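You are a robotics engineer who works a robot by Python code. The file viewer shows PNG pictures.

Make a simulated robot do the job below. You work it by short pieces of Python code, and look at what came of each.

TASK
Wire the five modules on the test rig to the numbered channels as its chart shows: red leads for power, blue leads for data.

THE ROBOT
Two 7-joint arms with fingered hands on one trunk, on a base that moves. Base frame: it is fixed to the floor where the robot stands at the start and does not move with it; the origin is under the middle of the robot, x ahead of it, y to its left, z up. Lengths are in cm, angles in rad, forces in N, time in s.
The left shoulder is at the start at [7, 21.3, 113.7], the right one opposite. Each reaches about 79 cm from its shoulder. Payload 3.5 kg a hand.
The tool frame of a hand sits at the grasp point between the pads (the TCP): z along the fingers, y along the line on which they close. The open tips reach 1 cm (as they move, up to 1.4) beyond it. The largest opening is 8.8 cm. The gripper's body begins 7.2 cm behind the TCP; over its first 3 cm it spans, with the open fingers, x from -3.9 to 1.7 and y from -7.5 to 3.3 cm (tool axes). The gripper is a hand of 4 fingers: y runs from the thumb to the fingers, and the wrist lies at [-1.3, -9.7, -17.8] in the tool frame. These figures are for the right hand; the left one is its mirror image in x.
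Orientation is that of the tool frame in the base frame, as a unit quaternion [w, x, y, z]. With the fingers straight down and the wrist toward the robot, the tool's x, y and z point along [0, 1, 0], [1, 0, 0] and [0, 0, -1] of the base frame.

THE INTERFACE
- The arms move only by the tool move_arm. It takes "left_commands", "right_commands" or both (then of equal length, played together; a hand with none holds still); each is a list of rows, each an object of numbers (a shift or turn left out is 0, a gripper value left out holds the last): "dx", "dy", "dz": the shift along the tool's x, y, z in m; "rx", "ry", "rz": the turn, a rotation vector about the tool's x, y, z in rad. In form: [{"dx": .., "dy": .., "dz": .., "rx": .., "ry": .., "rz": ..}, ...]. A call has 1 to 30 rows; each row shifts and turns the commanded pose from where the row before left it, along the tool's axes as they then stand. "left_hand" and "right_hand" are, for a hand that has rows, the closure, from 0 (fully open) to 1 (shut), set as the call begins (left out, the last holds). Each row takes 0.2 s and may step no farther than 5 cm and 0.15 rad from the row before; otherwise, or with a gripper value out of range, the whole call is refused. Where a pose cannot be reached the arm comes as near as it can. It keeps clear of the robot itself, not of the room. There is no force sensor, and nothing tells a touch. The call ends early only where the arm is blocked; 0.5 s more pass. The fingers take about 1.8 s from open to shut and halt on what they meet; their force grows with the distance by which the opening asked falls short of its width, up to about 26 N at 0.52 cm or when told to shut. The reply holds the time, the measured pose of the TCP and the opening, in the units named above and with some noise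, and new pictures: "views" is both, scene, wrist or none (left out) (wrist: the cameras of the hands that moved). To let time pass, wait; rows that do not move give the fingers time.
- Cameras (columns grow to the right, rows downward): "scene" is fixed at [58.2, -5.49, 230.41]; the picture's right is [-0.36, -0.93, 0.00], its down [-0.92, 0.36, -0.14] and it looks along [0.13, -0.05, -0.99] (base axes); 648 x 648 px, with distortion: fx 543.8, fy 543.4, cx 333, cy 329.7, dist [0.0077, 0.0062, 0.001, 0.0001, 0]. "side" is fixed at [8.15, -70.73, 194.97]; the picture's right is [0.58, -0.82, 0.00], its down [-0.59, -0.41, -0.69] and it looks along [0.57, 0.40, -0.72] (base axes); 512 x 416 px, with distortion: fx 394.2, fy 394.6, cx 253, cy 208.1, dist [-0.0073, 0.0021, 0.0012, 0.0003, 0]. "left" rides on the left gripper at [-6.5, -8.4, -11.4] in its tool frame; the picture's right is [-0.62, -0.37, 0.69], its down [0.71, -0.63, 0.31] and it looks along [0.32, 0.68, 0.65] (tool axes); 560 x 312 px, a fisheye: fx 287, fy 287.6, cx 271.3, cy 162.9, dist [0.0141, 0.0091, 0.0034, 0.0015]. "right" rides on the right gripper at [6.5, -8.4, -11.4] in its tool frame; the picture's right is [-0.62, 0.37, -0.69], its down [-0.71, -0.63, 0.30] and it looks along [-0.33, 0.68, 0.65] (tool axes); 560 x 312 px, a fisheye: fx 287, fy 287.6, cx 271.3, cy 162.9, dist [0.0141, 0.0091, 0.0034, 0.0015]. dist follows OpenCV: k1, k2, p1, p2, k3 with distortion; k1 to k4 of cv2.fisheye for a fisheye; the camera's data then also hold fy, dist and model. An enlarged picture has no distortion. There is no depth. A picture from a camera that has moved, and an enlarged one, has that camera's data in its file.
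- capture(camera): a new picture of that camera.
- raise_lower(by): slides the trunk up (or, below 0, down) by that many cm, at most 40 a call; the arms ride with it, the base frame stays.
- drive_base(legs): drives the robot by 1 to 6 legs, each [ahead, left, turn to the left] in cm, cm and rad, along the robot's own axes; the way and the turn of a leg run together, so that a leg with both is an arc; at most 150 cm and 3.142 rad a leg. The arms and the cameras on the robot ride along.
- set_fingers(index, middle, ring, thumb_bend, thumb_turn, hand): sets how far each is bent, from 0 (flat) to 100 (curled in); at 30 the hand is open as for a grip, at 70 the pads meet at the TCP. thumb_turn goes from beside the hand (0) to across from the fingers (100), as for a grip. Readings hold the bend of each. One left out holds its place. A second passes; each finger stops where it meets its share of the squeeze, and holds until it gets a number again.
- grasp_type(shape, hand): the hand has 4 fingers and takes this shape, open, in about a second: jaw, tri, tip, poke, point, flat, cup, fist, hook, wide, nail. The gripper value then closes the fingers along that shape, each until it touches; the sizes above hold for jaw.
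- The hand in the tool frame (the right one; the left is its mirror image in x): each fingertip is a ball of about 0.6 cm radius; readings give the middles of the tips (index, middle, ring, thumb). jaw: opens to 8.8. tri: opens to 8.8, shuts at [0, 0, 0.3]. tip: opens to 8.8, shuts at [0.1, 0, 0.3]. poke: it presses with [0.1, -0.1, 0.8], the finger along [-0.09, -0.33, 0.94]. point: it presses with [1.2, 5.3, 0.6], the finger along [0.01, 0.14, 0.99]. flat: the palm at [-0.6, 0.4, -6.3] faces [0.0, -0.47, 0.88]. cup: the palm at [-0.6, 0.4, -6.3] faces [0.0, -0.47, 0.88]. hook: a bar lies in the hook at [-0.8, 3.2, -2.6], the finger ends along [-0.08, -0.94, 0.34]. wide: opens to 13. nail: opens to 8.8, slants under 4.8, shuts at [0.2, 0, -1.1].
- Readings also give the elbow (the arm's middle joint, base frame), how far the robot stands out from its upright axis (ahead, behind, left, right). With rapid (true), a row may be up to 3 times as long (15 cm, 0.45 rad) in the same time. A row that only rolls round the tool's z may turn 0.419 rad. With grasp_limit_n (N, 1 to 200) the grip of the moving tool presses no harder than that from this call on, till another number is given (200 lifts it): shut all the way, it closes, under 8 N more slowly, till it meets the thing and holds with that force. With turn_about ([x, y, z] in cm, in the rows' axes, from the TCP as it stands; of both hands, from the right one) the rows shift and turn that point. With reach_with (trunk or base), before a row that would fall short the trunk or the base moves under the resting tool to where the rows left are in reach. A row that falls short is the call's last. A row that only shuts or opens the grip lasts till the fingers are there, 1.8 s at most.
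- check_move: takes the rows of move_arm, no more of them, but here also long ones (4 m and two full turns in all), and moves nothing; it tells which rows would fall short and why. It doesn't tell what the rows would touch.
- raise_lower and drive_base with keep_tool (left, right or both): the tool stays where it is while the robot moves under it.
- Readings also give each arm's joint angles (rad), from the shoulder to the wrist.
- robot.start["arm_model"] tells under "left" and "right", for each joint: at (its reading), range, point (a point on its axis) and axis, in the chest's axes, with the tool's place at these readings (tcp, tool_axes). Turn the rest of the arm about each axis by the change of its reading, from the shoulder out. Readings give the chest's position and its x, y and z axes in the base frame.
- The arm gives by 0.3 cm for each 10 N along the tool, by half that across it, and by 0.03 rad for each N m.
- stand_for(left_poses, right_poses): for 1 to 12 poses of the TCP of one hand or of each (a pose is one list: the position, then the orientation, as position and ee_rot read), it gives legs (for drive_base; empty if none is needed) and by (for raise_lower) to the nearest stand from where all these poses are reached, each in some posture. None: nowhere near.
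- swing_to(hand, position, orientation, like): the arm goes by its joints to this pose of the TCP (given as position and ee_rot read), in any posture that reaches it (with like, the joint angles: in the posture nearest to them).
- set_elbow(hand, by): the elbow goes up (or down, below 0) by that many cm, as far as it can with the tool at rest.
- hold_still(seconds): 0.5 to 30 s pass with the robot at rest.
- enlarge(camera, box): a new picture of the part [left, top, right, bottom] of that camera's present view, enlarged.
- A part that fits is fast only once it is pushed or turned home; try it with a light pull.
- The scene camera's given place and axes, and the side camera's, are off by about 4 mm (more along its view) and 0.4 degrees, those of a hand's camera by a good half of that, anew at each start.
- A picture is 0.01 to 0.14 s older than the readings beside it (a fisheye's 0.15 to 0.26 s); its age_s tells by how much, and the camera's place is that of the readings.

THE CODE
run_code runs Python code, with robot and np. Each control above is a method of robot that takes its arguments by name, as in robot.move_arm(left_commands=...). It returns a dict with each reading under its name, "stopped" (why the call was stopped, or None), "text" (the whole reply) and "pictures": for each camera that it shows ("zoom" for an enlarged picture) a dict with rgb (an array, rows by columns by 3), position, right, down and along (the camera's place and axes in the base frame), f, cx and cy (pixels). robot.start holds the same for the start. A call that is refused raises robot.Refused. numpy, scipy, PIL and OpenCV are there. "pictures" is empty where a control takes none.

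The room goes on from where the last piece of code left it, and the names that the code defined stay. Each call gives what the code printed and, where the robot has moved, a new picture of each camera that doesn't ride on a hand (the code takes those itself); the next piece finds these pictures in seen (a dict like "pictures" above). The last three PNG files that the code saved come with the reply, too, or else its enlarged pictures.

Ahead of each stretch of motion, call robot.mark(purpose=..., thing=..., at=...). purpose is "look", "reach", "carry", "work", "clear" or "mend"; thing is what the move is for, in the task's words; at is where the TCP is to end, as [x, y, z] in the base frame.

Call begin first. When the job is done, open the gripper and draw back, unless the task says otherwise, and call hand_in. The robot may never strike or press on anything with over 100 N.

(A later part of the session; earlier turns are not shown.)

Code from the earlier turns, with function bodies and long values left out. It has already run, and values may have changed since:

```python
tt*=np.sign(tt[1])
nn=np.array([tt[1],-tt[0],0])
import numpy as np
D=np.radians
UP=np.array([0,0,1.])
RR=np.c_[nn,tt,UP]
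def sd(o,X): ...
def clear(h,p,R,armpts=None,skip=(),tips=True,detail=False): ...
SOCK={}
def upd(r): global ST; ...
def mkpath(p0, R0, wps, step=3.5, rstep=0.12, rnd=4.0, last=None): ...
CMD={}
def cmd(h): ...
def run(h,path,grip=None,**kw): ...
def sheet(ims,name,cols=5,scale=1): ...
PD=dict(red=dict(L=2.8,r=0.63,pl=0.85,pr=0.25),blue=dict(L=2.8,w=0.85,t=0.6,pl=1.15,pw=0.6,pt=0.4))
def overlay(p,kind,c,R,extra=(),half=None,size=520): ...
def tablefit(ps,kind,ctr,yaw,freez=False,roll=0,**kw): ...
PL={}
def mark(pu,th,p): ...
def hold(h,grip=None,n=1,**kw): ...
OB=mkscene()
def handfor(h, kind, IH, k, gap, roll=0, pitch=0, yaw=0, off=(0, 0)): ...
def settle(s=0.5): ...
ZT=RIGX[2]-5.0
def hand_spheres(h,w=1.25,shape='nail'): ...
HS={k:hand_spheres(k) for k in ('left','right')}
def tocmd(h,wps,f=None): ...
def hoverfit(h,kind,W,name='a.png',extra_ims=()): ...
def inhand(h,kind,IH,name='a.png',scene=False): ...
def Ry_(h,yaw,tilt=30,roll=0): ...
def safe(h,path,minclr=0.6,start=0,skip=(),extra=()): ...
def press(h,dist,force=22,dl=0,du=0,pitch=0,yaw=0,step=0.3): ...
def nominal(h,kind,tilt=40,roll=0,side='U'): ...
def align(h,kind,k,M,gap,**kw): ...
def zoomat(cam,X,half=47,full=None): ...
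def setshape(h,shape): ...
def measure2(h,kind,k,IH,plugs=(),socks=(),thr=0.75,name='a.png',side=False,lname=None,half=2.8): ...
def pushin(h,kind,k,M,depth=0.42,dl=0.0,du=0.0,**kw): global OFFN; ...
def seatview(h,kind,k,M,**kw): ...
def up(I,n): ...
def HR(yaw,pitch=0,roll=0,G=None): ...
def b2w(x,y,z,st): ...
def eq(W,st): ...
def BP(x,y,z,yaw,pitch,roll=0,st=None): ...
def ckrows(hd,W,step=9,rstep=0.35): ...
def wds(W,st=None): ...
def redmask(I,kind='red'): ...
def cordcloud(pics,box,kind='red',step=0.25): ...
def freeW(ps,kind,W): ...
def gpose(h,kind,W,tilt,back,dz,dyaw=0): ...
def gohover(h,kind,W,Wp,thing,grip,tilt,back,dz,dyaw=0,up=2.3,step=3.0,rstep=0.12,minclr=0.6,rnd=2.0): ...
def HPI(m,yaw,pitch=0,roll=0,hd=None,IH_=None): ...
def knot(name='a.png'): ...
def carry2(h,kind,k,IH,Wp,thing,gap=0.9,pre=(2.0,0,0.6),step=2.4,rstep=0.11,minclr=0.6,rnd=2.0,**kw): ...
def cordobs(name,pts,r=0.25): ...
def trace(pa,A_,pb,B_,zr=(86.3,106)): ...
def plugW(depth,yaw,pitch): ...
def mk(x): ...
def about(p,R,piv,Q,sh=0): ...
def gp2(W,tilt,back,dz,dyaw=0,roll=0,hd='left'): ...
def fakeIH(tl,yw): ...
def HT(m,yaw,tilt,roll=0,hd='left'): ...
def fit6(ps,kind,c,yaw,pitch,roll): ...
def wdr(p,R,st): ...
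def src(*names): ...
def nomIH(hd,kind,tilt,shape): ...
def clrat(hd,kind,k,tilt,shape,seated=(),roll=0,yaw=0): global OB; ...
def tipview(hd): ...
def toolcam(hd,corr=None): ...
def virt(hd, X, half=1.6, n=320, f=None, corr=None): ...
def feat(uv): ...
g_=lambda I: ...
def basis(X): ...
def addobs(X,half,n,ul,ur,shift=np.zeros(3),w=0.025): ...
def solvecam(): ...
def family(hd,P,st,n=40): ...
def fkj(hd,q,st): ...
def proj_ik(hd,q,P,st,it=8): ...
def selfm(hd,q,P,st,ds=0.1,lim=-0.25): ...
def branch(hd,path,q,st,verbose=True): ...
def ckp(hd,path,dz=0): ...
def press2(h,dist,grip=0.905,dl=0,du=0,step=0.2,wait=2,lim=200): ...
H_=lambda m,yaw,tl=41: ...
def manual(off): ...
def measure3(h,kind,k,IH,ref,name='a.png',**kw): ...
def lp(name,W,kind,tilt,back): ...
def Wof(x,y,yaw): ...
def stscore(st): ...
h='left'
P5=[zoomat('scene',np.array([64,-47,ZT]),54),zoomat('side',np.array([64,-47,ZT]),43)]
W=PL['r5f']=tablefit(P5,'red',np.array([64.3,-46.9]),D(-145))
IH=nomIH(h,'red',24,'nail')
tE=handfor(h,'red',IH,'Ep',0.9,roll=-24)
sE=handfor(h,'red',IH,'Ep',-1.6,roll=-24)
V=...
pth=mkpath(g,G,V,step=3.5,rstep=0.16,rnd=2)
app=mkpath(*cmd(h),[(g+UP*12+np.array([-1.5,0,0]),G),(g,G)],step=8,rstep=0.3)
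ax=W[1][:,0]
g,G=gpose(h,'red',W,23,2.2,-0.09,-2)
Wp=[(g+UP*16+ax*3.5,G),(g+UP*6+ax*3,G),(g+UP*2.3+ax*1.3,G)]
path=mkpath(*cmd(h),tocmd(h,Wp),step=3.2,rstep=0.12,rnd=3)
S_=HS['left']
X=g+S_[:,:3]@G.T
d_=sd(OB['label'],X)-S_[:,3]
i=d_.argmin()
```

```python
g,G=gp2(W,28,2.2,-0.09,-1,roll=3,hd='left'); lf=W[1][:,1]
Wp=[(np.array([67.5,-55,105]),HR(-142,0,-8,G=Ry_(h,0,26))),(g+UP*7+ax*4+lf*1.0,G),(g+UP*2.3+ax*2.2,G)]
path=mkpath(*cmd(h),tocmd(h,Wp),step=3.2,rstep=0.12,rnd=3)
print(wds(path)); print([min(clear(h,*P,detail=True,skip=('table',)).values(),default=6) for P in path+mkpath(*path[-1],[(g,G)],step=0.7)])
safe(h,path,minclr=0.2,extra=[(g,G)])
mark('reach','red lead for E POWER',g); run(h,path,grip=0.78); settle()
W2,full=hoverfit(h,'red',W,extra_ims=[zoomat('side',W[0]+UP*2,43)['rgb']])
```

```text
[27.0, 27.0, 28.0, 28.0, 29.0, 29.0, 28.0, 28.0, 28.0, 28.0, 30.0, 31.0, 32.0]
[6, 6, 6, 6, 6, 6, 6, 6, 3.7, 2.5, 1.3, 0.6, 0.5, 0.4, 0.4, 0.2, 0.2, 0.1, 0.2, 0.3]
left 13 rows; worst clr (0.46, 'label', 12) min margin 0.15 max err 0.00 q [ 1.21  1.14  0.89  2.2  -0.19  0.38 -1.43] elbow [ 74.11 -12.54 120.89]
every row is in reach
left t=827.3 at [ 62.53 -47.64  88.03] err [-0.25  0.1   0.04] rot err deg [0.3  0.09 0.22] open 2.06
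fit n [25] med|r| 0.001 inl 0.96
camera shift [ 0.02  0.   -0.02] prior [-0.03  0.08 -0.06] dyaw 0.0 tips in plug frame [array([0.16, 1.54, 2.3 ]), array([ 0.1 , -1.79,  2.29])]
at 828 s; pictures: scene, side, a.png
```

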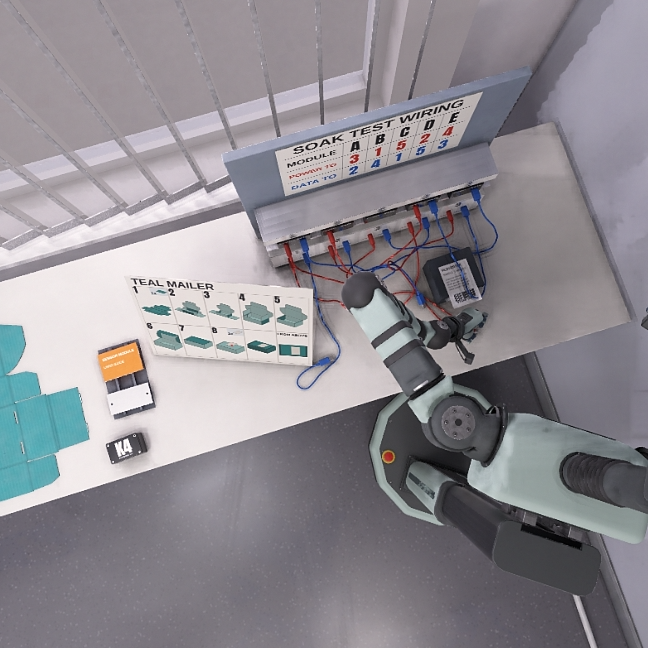

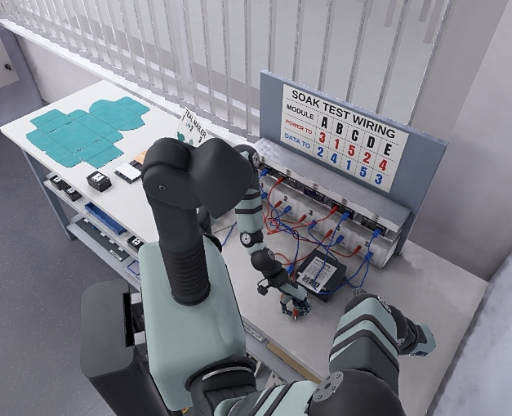

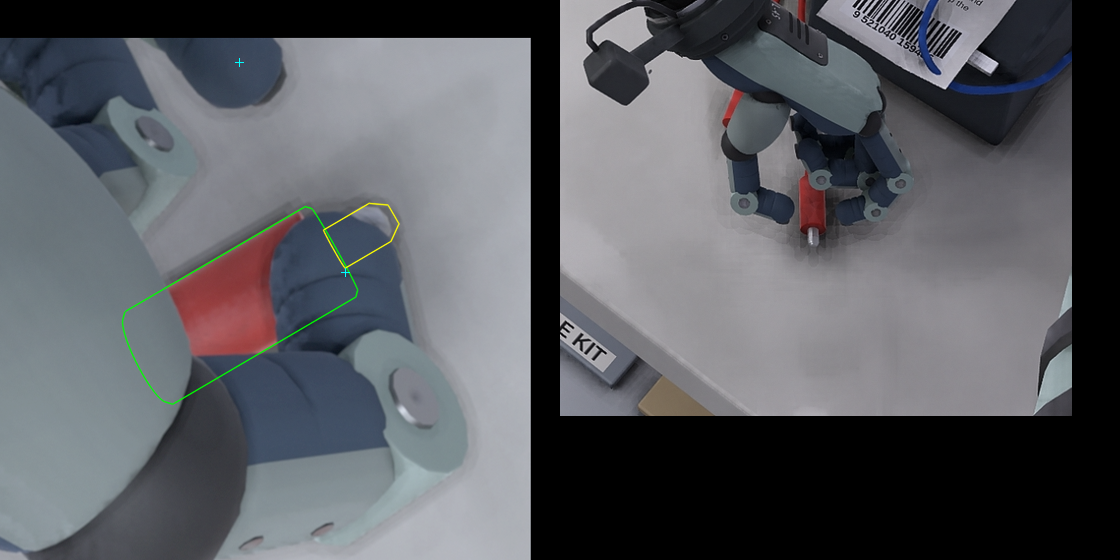

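```python
g,G=gp2(W2,28,2.2,-0.08,-1.5,roll=2,hd='left')
wps=tocmd(h,[(g+UP*1.0+ax*0.8,G),(g,G)],full); p0,R0=cmd(h)
run(h,mkpath(p0,R0,wps[:1],step=1.0)+mkpath(*wps[0],wps[1:],step=0.65)); settle()
W3,full=hoverfit(h,'red',W2,extra_ims=[zoomat('side',W[0]+UP*2,43)['rgb']])
```

```text
left t=829.3 at [ 64.57 -46.51  85.71] err [-0.17  0.03  0.11] rot err deg [-0.16 -0.09 -0.22] open 2.06
fit n [73] med|r| 0.002 inl 0.93
camera shift [-0.15 -0.19  0.03] prior [-0.08  0.06  0.05] dyaw -0.0 tips in plug frame [array([-1.96,  1.82, -0.1 ]), array([-2.06, -1.29, -0.12])]
at 830 s; pictures: scene, side, a.png
```

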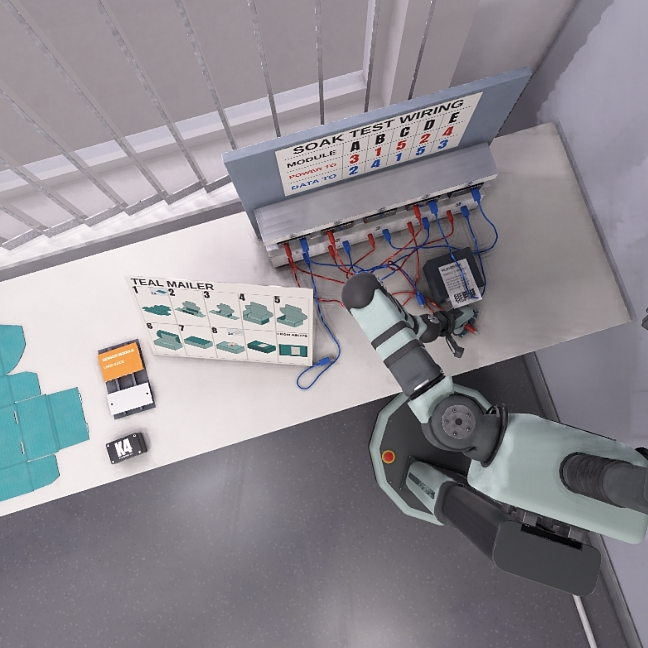

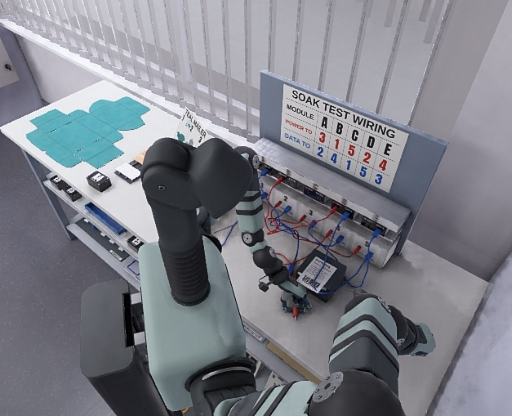

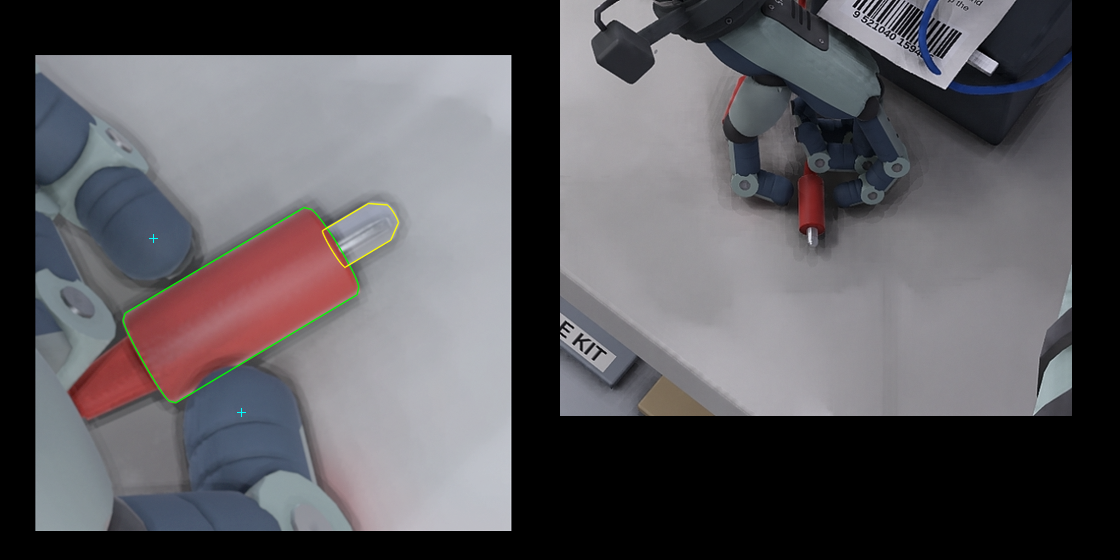

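```python
pc,Rc_=cmd(h); run(h,[(pc-W3[1][:,1]*0.25-ax*0.2+UP*0.02,Rc_)])
hold(h,1.0,grasp_limit_n=5); p0,R0=cmd(h); mark('carry','red lead for E POWER',p0+UP*3)
run(h,[(p0+(UP*2.8+ax*1.6)*t,R0) for t in (0,0.15,0.4,0.7,1)],grip=1.0,grasp_limit_n=15); settle()
IH,_=inhand(h,'red',nominal(h,'red',28)); print(ST['left_fingertips'],ST['left_opening'])
```

```text
left t=830.6 at [ 64.65 -46.3   85.64] err [-0.12 -0.07  0.02] rot err deg [-0.25 -0.08 -0.05] open 2.02
open 0.86 tips [-0.3, 0.88, -1.0] [-0.19, -1.38, -1.18] None
left t=834.2 at [ 63.48 -47.1   88.58] err [ 0.06 -0.02  0.16] rot err deg [-0.27  0.02 -0.06] open 0.82
fit n [59] med|r| 0.002 inl 1.00
in hand: pinch at [-2.18 -0.   -0.1 ] tilt 27.8 yaw -1.6 roll 0.0 bias -0.014
[[-0.23, 0.76, -0.95], [0.68, -0.16, -4.88], [2.17, -0.36, -5.41], [-0.2, -1.3, -1.18]] 0.82
at 835 s; pictures: scene, side, a.png
```

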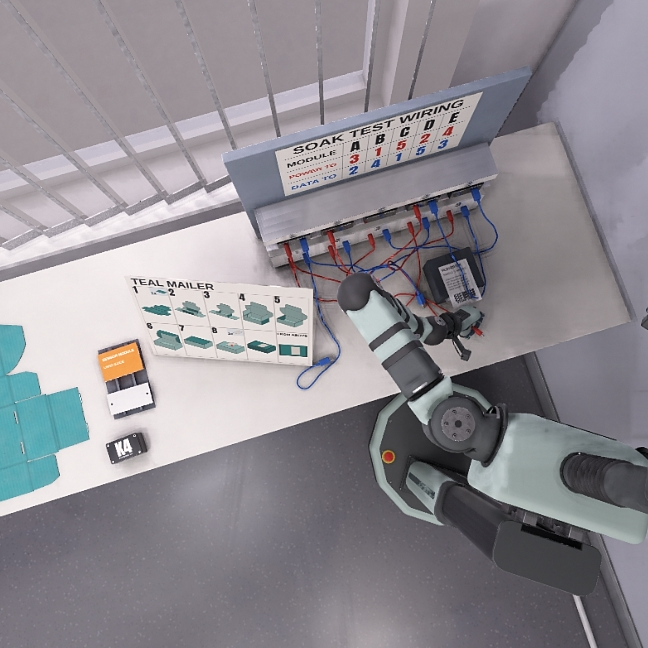

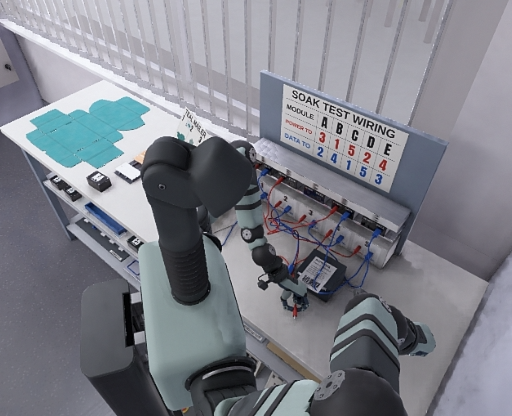

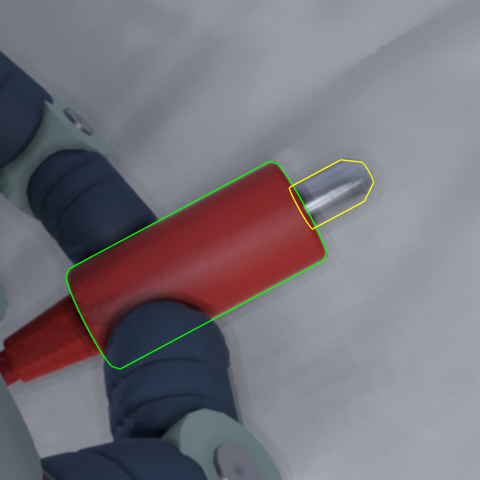

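```python
tE=handfor(h,'red',IH,'Ep',0.9,roll=-24); sE=handfor(h,'red',IH,'Ep',-1.6,roll=-24); print(clear(h,*handfor(h,'red',IH,'Ep',-0.88,roll=-24),detail=True))
V1=[HPI((63.3,-47,93.5),-148,0,-8),HPI((67,-43.5,97.5),-142,0,-20),HPI((75,-40.5,101.5),-120,0,-24),HPI((82,-42.5,106),-78,0,-24)]
V2=[HPI((86.5,-49.5,106),-28,0,-24),(tE[0]-nn*1.2+UP*0.8,tE[1]),tE]
p1=mkpath(*cmd(h),tocmd(h,V1),step=2.2,rstep=0.1,rnd=2); p2=mkpath(*p1[-1],tocmd(h,V2+[sE]),step=3,rstep=0.15,rnd=2)
print(wds(p1)); print([min(clear(h,*P,detail=True,skip=('table',)).values(),default=6) for P in p1+p2])
safe(h,p1,minclr=0.3,extra=p2)
mark('carry','red lead for E POWER',tE[0]); run(h,p1); settle()
IH,I_=inhand(h,'red',IH,name=None)
sheet([up(zoomat('side',np.array([80,-40,92.]),60)['rgb'],800),up(zoomat('scene',np.array([80,-38,92.]),70)['rgb'],650),I_],'a.png',2); print(ST['left_joint angles'])
```

```text
{'rig': 5.6, 'rigtop': 2.0, 'mod3': 2.3, 'mod4': 1.5, 'plugDp': 5.6, 'cordR2_0': 5.7, 'plugDd': 1.2, 'plugEd': 0.6, 'cordB5b_0': 2.0, 'cordB5b_1': 3.8, 'cordB4_0': 2.2, 'cordB4_1': 5.2}
[31.0, 29.0, 29.0, 28.0, 29.0, 29.0, 29.0, 30.0, 30.0, 31.0, 31.0, 31.0, 31.0, 31.0, 31.0, 31.0, 31.0, 31.0]
[-0.2, 0.7, 1.0, 1.3, 2.3, 3.1, 3.6, 3.9, 4.2, 4.5, 4.6, 4.6, 4.6, 4.6, 4.6, 4.7, 4.7, 4.7, 4.4, 3.7, 3.2, 2.9, 2.6, 2.6, 2.4, 2.0, 1.6, 0.8, 0.4, 0.4]
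left 18 rows; worst clr (-0.18, 'label', 0) min margin 0.18 max err 0.00 q [2.3  1.17 0.74 2.2  1.03 0.23 0.51] elbow [ 73.25 -11.12 134.93]
every row is in reach
Traceback (most recent call last):
  File "code390", line 6, in <module>
    safe(h,p1,minclr=0.3,extra=p2)
    ~~~~^^^^^^^^^^^^^^^^^^^^^^^^^^
  File "code59", line 7, in safe
    if 'every row' not in t or worst[0]<minclr: raise RuntimeError('not run')
                                                ^^^^^^^^^^^^^^^^^^^^^^^^^^^^^
RuntimeError: not run
at 835 s; pictures: scene, side
```

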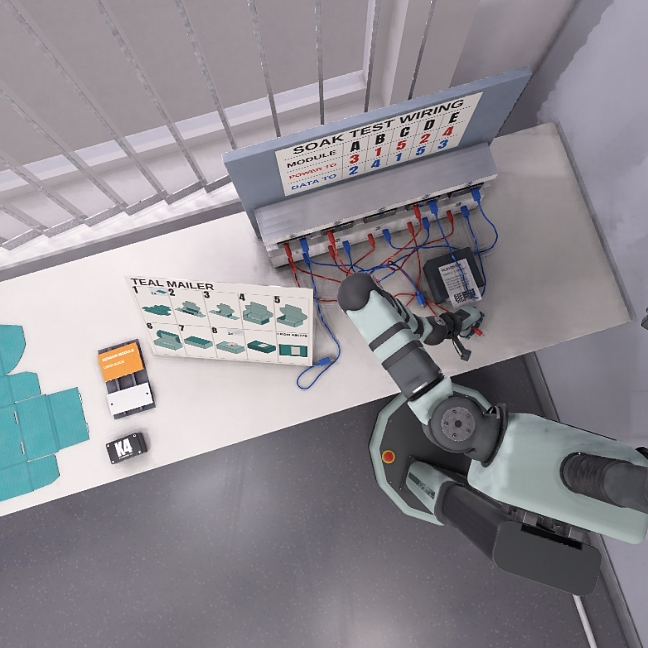

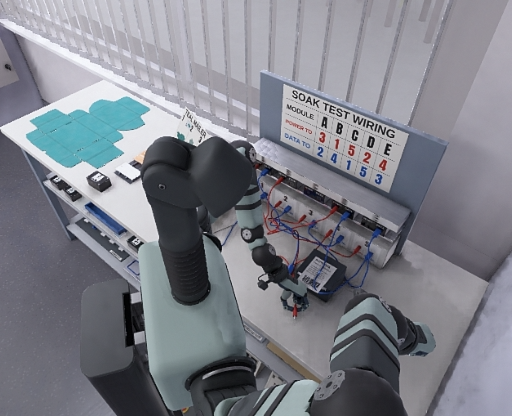

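```python
V1[0]=HPI((62.2,-47,93),-147,0,-4); V1=[HPI((62.7,-47.4,90.6),-148,0,1)]+V1
p1=mkpath(*cmd(h),tocmd(h,V1),step=2.2,rstep=0.1,rnd=1.5); p2=mkpath(*p1[-1],tocmd(h,V2+[sE]),step=3.5,rstep=0.18,rnd=2)
print(wds(p1)); safe(h,p1,minclr=0.3,extra=p2)
mark('carry','red lead for E POWER',tE[0]); run(h,p1); settle()
IH,I_=inhand(h,'red',IH,name=None)
sheet([up(zoomat('side',np.array([80,-40,92.]),60)['rgb'],800),up(zoomat('scene',np.array([80,-38,92.]),70)['rgb'],650),I_],'a.png',2); print(ST['left_joint angles'])
```

```text
[31.0, 29.0, 28.0, 28.0, 28.0, 29.0, 29.0, 30.0, 30.0, 31.0, 31.0, 31.0, 31.0, 31.0, 31.0, 31.0, 31.0, 31.0, 31.0]
left 19 rows; worst clr (0.58, 'label', 0) min margin 0.16 max err 0.00 q [2.3  1.17 0.74 2.2  1.02 0.23 0.51] elbow [ 73.25 -11.12 134.94]
every row is in reach
left t=838.8 at [ 81.55 -42.96 104.98] err [-0.05 -0.02  0.17] rot err deg [ 0.16 -0.11  0.11] open 0.65
fit n [53] med|r| 0.004 inl 0.92
in hand: pinch at [-2.26  0.06  0.15] tilt 15.0 yaw 1.6 roll 0.0 bias -0.007
[2.621, 0.806, 0.15, 2.213, 0.552, 0.145, 0.618]
at 841 s; pictures: scene, side, a.png
```

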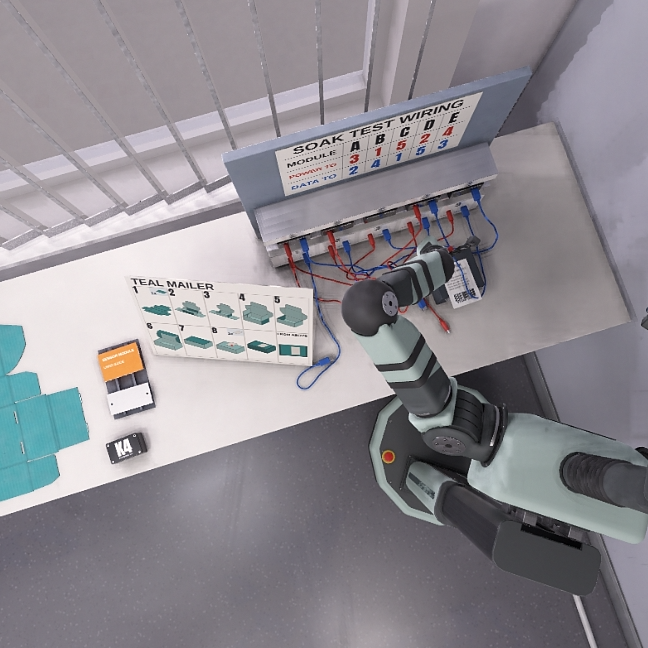

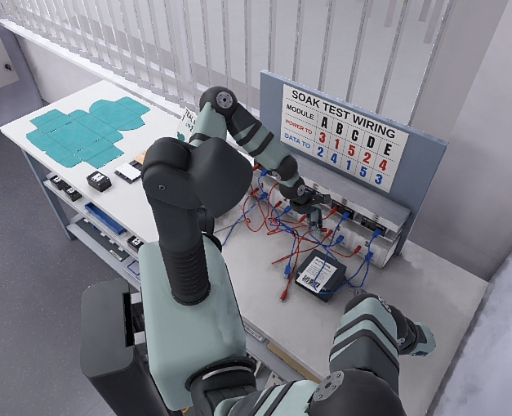

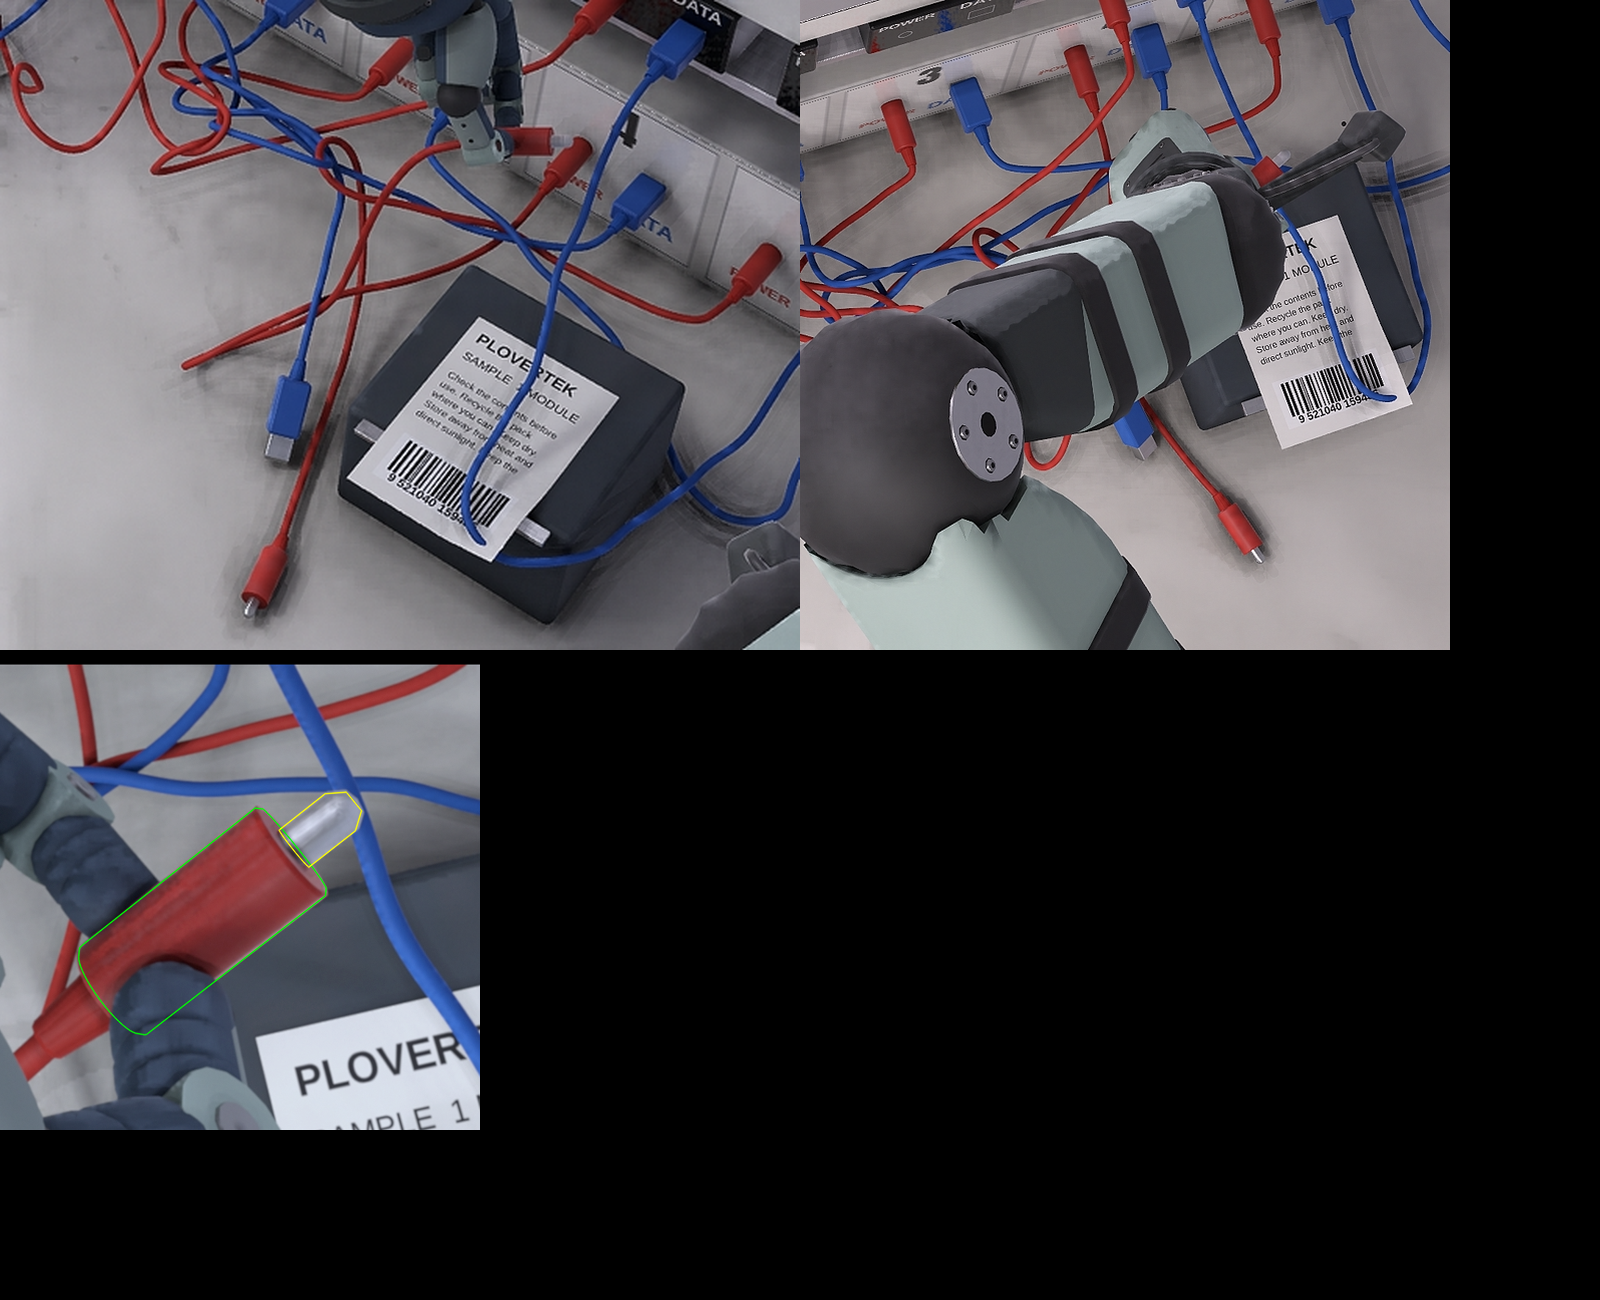

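```python
tE=handfor(h,'red',IH,'Ep',1.0,roll=-24,pitch=-3); print(clear(h,*handfor(h,'red',IH,'Ep',-0.88,roll=-24),detail=True))
V2=[HPI((85.5,-48.5,105),-38,8,-24),(tE[0]-nn*1.3+UP*0.8+tt*0.4,tE[1]),tE]
p2=mkpath(*cmd(h),tocmd(h,V2),step=2.0,rstep=0.11,rnd=2); safe(h,p2,minclr=0.5,extra=[(p2[-1][0]+nn*2.6,p2[-1][1])])
run(h,p2); settle()
KM=dict(plugs=['Dd','Ed'],socks=[],thr=0.85)
M=measure2(h,'red','Ep',IH,side=True,lname='b.png',**KM); print(ST['left_opening'],ST['left_fingertips'])
```

```text
{'rig': 5.8, 'rigtop': 2.1, 'mod3': 1.8, 'mod4': 1.7, 'plugDp': 5.5, 'cordR2_0': 5.8, 'plugDd': 1.1, 'plugEd': 0.8, 'cordB5b_0': 2.3, 'cordB5b_1': 4.5, 'cordB4_0': 2.3, 'cordB4_1': 5.6}
left 13 rows; worst clr (0.84, 'plugEd', 12) min margin 0.31 max err 0.00 q [ 2.06  0.16  0.4   1.4   0.88 -0.41  1.83] elbow [ 71.21 -38.69 139.31]
every row is in reach
left t=844.1 at [ 91.09 -52.51 101.56] err [-0.12  0.14  0.21] rot err deg [-0.2  -0.07 -0.  ] open 0.63
loc2 [('Dd', 49, 0.008), ('Ed', 47, 0.003)] shift [ 0.11 -0.1  -0.06] rot [-0.04  0.16  0.02]
wrist tip vs Ep : depth -1.11 left -0.19 up 0.03 | yaw -2.5 pitch 5.3 roll -24.1 | face gap 1.98
fit n [56, 32, 22] med|r| 0.011 inl 0.83
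in hand: pinch at [-2.22  0.19  0.07] tilt 19.3 yaw 1.8 roll 0.0 bias -0.016
both  tip vs Ep : depth -1.11 left -0.19 up -0.05 | yaw -1.7 pitch -0.7 roll -24.2 | face gap 1.99
0.63 [[-0.36, 0.91, -1.03], [0.66, -0.22, -5.04], [2.13, -0.42, -5.52], [-0.29, -1.06, -1.12]]
at 845 s; pictures: scene, side, b.png, a.png
```

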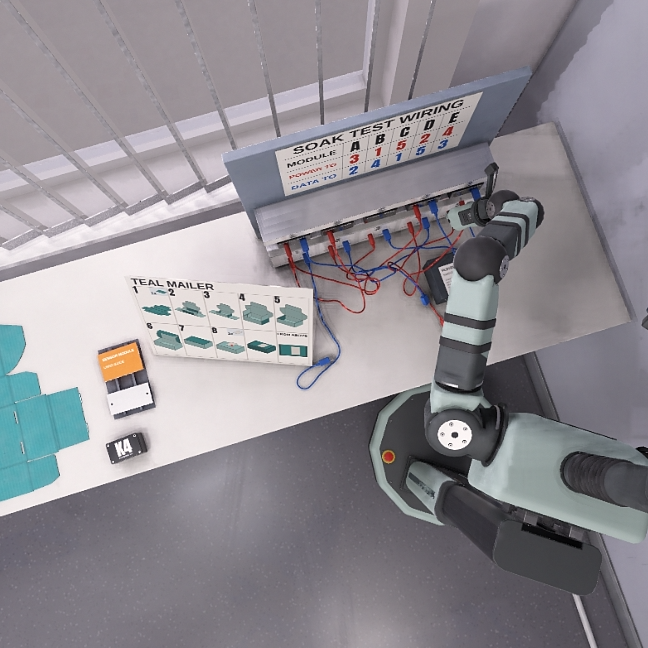

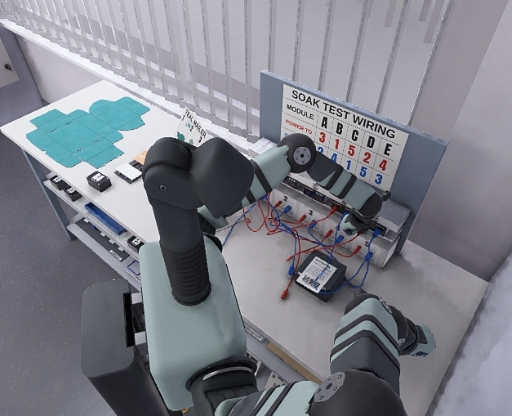

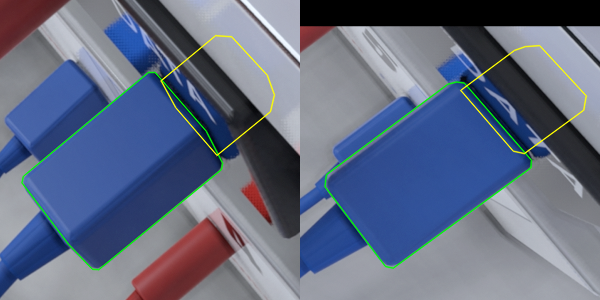

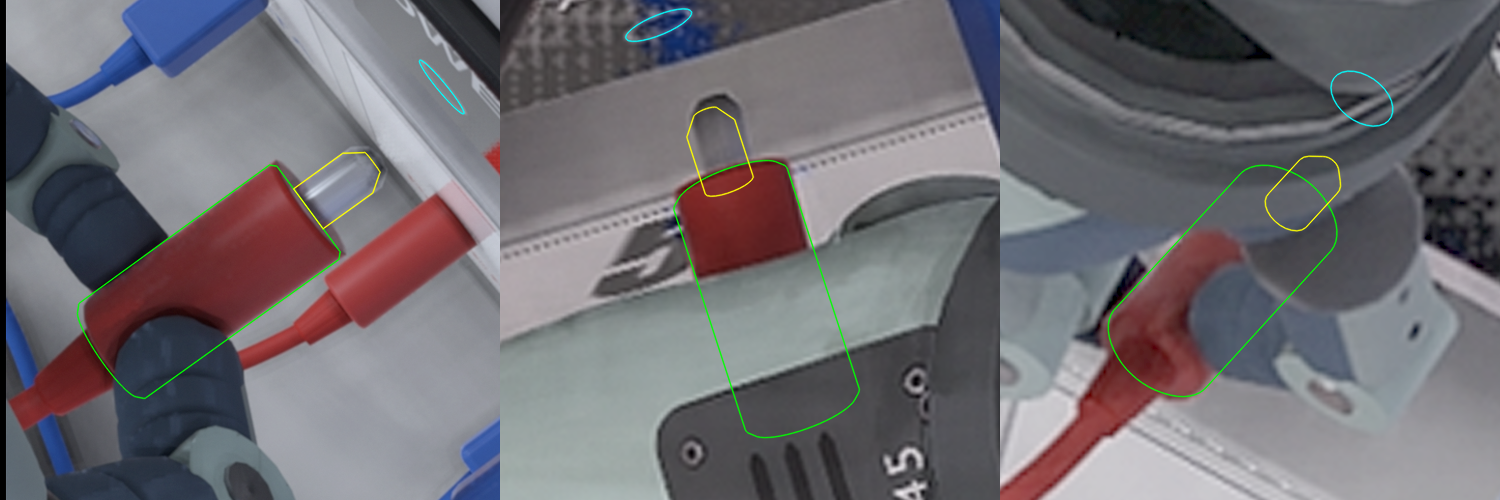

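```python
import inspect
M=measure2(h,'red','Ep',M['IHb'],side=True,**KM)
print(M['IHb'][0], M['IH'][0])
```

```text
loc2 [('Dd', 49, 0.008), ('Ed', 45, 0.002)] shift [ 0.11 -0.1  -0.06] rot [-0.04  0.16  0.02]
wrist tip vs Ep : depth -1.11 left -0.19 up 0.05 | yaw -2.6 pitch 5.6 roll -24.0 | face gap 1.98
fit n [54, 33, 24] med|r| 0.012 inl 0.89
in hand: pinch at [-2.24  0.11  0.16] tilt 16.1 yaw -0.9 roll -0.0 bias -0.015
both  tip vs Ep : depth -1.09 left -0.21 up 0.06 | yaw -2.9 pitch 3.3 roll -24.1 | face gap 1.97
[-2.28 -0.22 -0.37] [-2.26 -0.18 -0.34]
at 845 s; pictures: a.png
```

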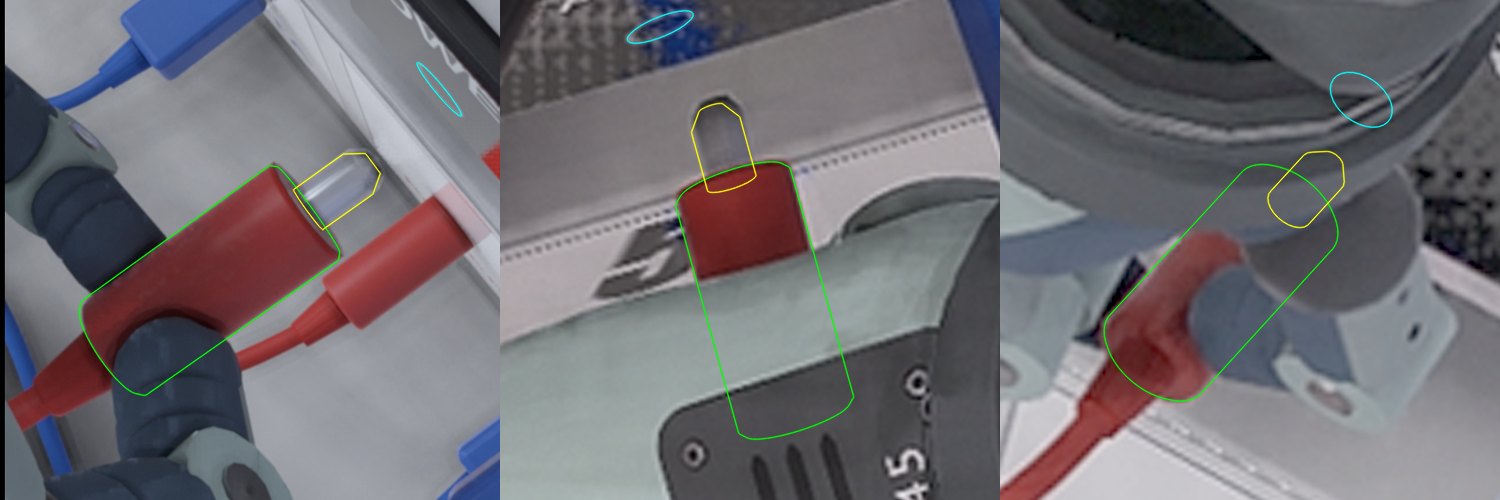

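```python
align(h,'red','Ep',M,0.25,roll=-24,pitch=0.8)
M=measure2(h,'red','Ep',M['IHb'],side=True,**KM)
```

```text
seated clr {'rig': 5.9, 'rigtop': 2.0, 'mod3': 1.9, 'mod4': 1.5, 'plugDp': 5.5, 'cordR2_0': 5.8, 'plugDd': 1.2, 'plugEd': 0.9, 'cordB5b_0': 2.2, 'cordB5b_1': 4.6, 'cordB4_0': 2.4, 'cordB4_1': 5.8}
left t=845.7 at [ 91.93 -52.59 101.76] err [-0.06  0.05  0.26] rot err deg [ 0.1   0.22 -0.19] open 0.63
loc2 [('Dd', 44, 0.005), ('Ed', 48, 0.005)] shift [ 0.1  -0.07  0.03] rot [ 0.02  0.09 -0.01]
wrist tip vs Ep : depth -0.23 left -0.05 up -0.18 | yaw 0.1 pitch 0.7 roll -23.6 | face gap 1.11
fit n [48, 23, 28] med|r| 0.008 inl 0.96
in hand: pinch at [-2.27  0.09  0.18] tilt 13.9 yaw -2.5 roll 0.0 bias -0.015
both  tip vs Ep : depth -0.18 left -0.10 up -0.02 | yaw -0.8 pitch 1.5 roll -23.5 | face gap 1.06
at 846 s; pictures: scene, side, a.png
```

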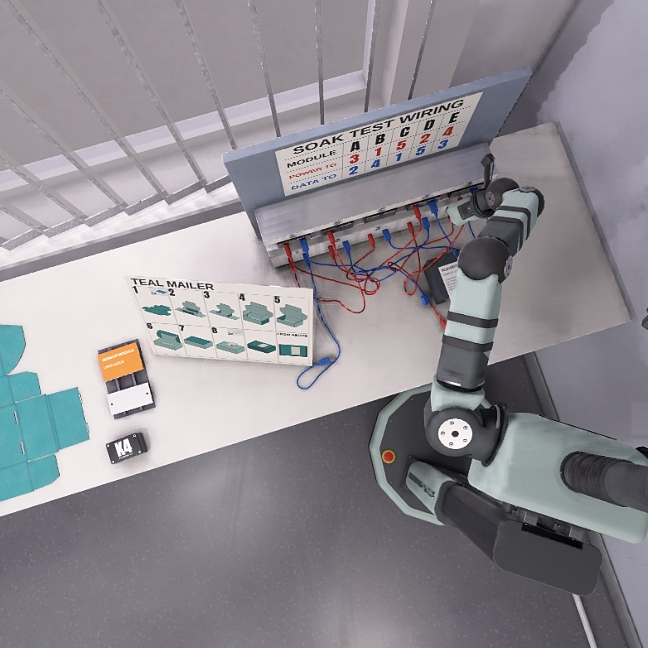

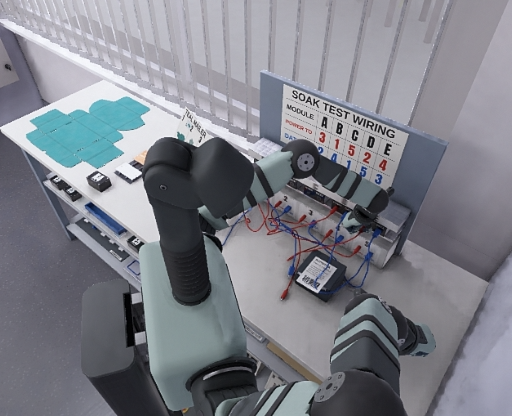

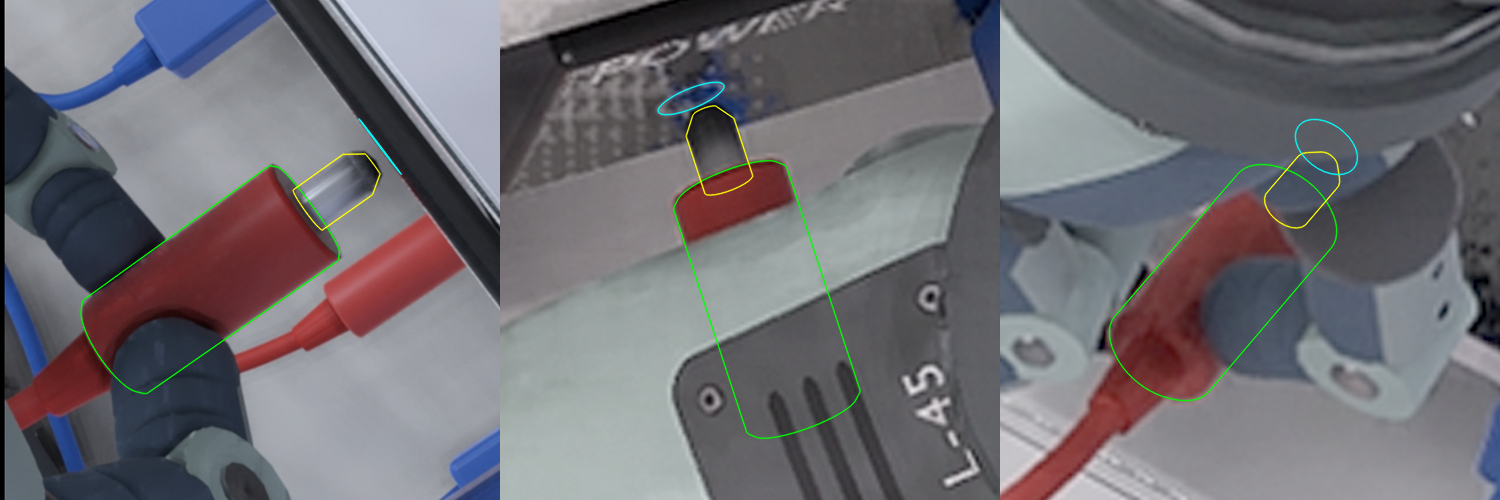

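```python
M['eb']=np.array([-0.19,-0.09,-0.06])
M=pushin(h,'red','Ep',M,0.45,side=True,**KM)
```

```text
left t=847.9 at [ 92.31 -52.63 101.82] err [-0.32 -0.02  0.26] rot err deg [ 0.08  0.1  -0.17] open 0.68
loc2 [('Dd', 48, 0.004), ('Ed', 51, 0.002)] shift [ 0.05 -0.04  0.02] rot [0.01 0.05 0.01]
wrist tip vs Ep : depth 0.17 left 0.02 up -0.13 | yaw -0.6 pitch -3.2 roll -23.5 | face gap 0.71
fit n [57, 21, 22] med|r| 0.012 inl 0.90
in hand: pinch at [-2.2   0.09  0.09] tilt 18.6 yaw -0.7 roll -0.1 bias -0.020
both  tip vs Ep : depth 0.19 left -0.01 up -0.04 | yaw -0.9 pitch -3.6 roll -23.5 | face gap 0.69
load [ 0.19  0.01 -0.11]
at 848 s; pictures: scene, side, a.png
```

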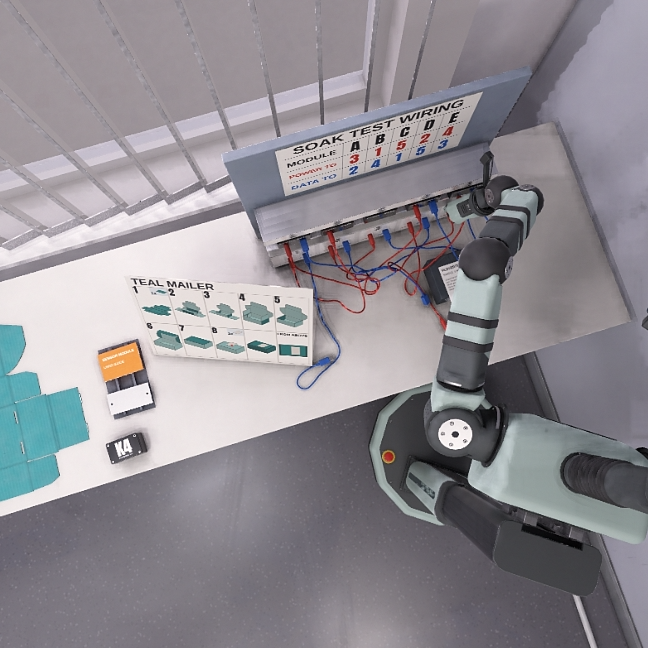

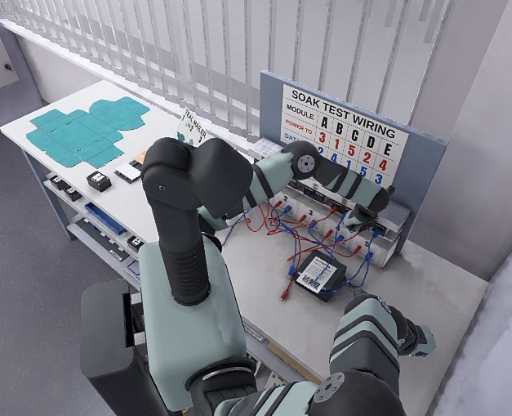

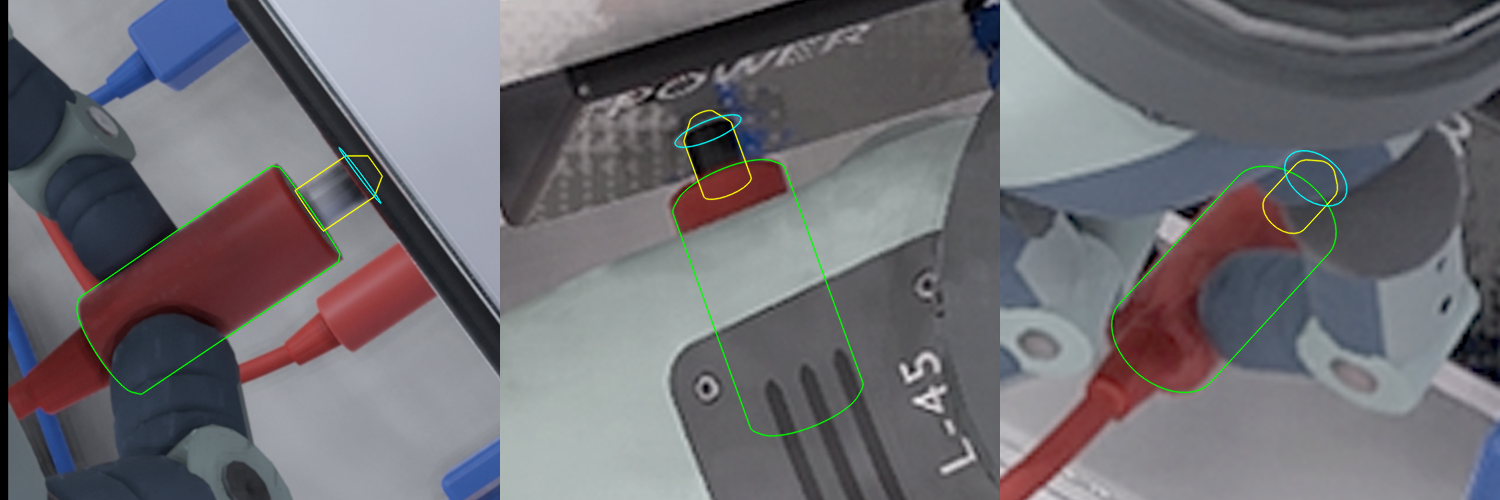

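```python
mark('work','press the red plug home in E POWER',CMD[h][0]+nn*1.3)
press(h,1.25,force=22,dl=-0.1,du=-0.2)
M=seatview(h,'red','Ep',M,side=True,**KM)
```

```text
left t=850.4 at [ 93.14 -52.79 101.49] err [-0.73  0.01  0.13] rot err deg [ 0.23  0.2  -0.29] open 0.67
loc2 [('Dd', 49, 0.007), ('Ed', 52, 0.012)] shift [ 0.07 -0.02  0.04] rot [ 0.04  0.02 -0.03]
wrist tip vs Ep : depth 0.59 left -0.02 up 0.01 | yaw 1.0 pitch 2.7 roll -23.5 | face gap 0.29
fit n [47, 31] med|r| 0.011 inl 0.92
in hand: pinch at [-1.6   0.12 -0.08] tilt 23.9 yaw 6.7 roll 0.6 bias -0.016
both  tip vs Ep : depth 0.49 left 0.06 up -0.39 | yaw 3.6 pitch -11.3 roll -22.8 | face gap 0.37
load [ 0.52  0.01 -0.05]
{'rig': 5.6, 'board': 5.7, 'rigtop': 1.7, 'mod3': 1.7, 'mod4': 1.2, 'plugDp': 5.6, 'cordR2_0': 5.9, 'plugDd': 1.2, 'plugEd': 0.6, 'cordB5b_0': 2.4, 'cordB5b_1': 4.8, 'cordB4_0': 2.4, 'cordB4_1': 5.8}
at 851 s; pictures: scene, side, a.png
```

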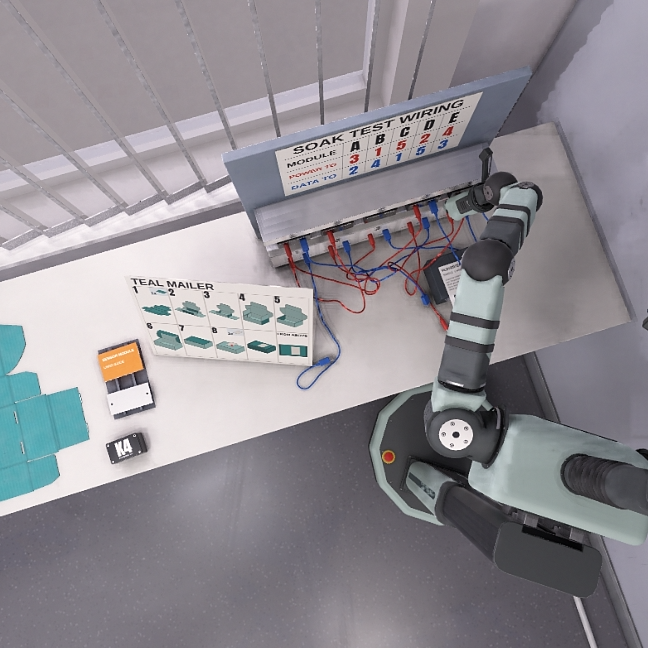

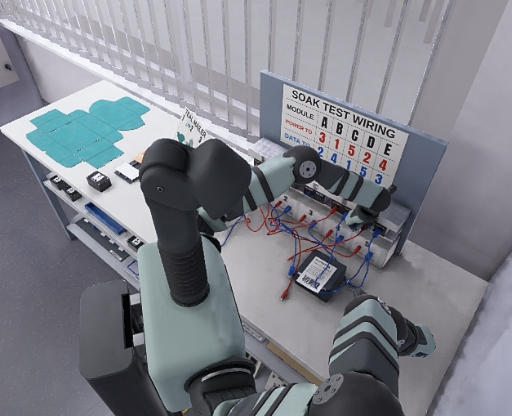

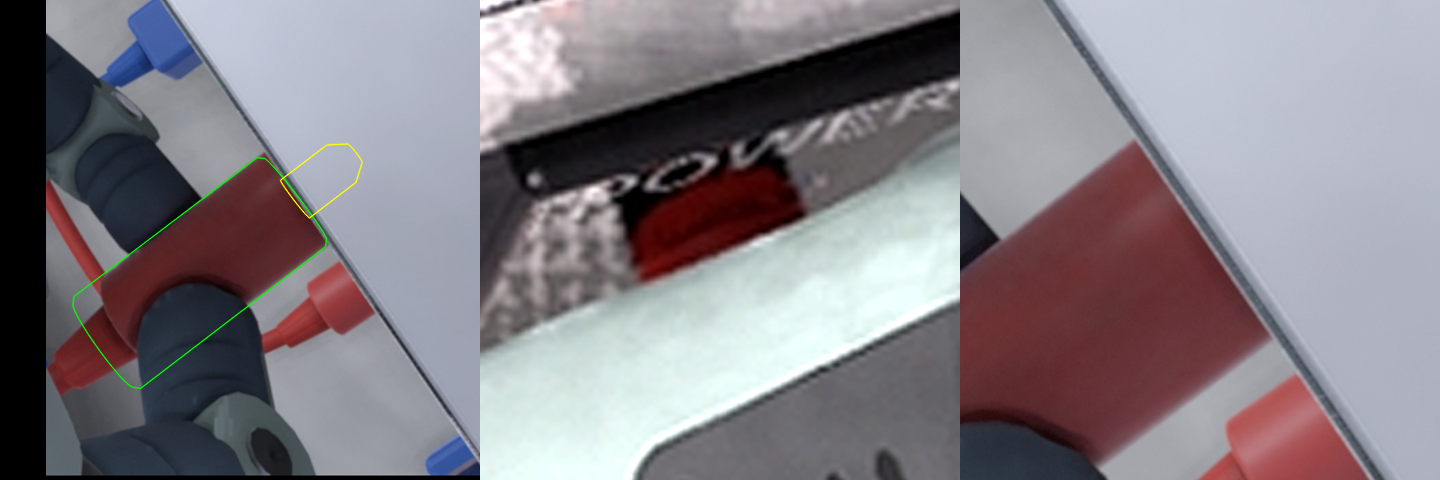

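```python
Ws=(SOCK['Ep'].copy(),RR.copy())
print(PD['red'])
sheet([overlay(M['pz'],'red',*Ws,size=640,half=2.8),overlay(M['scene'],'red',*Ws,size=640,half=2.0),overlay(M['side'],'red',*Ws,size=640,half=2.8)],'a.png',3)
```

```text
{'L': 2.79, 'r': 0.648, 'pl': 0.88, 'pr': 0.275}
at 851 s; pictures: a.png
```

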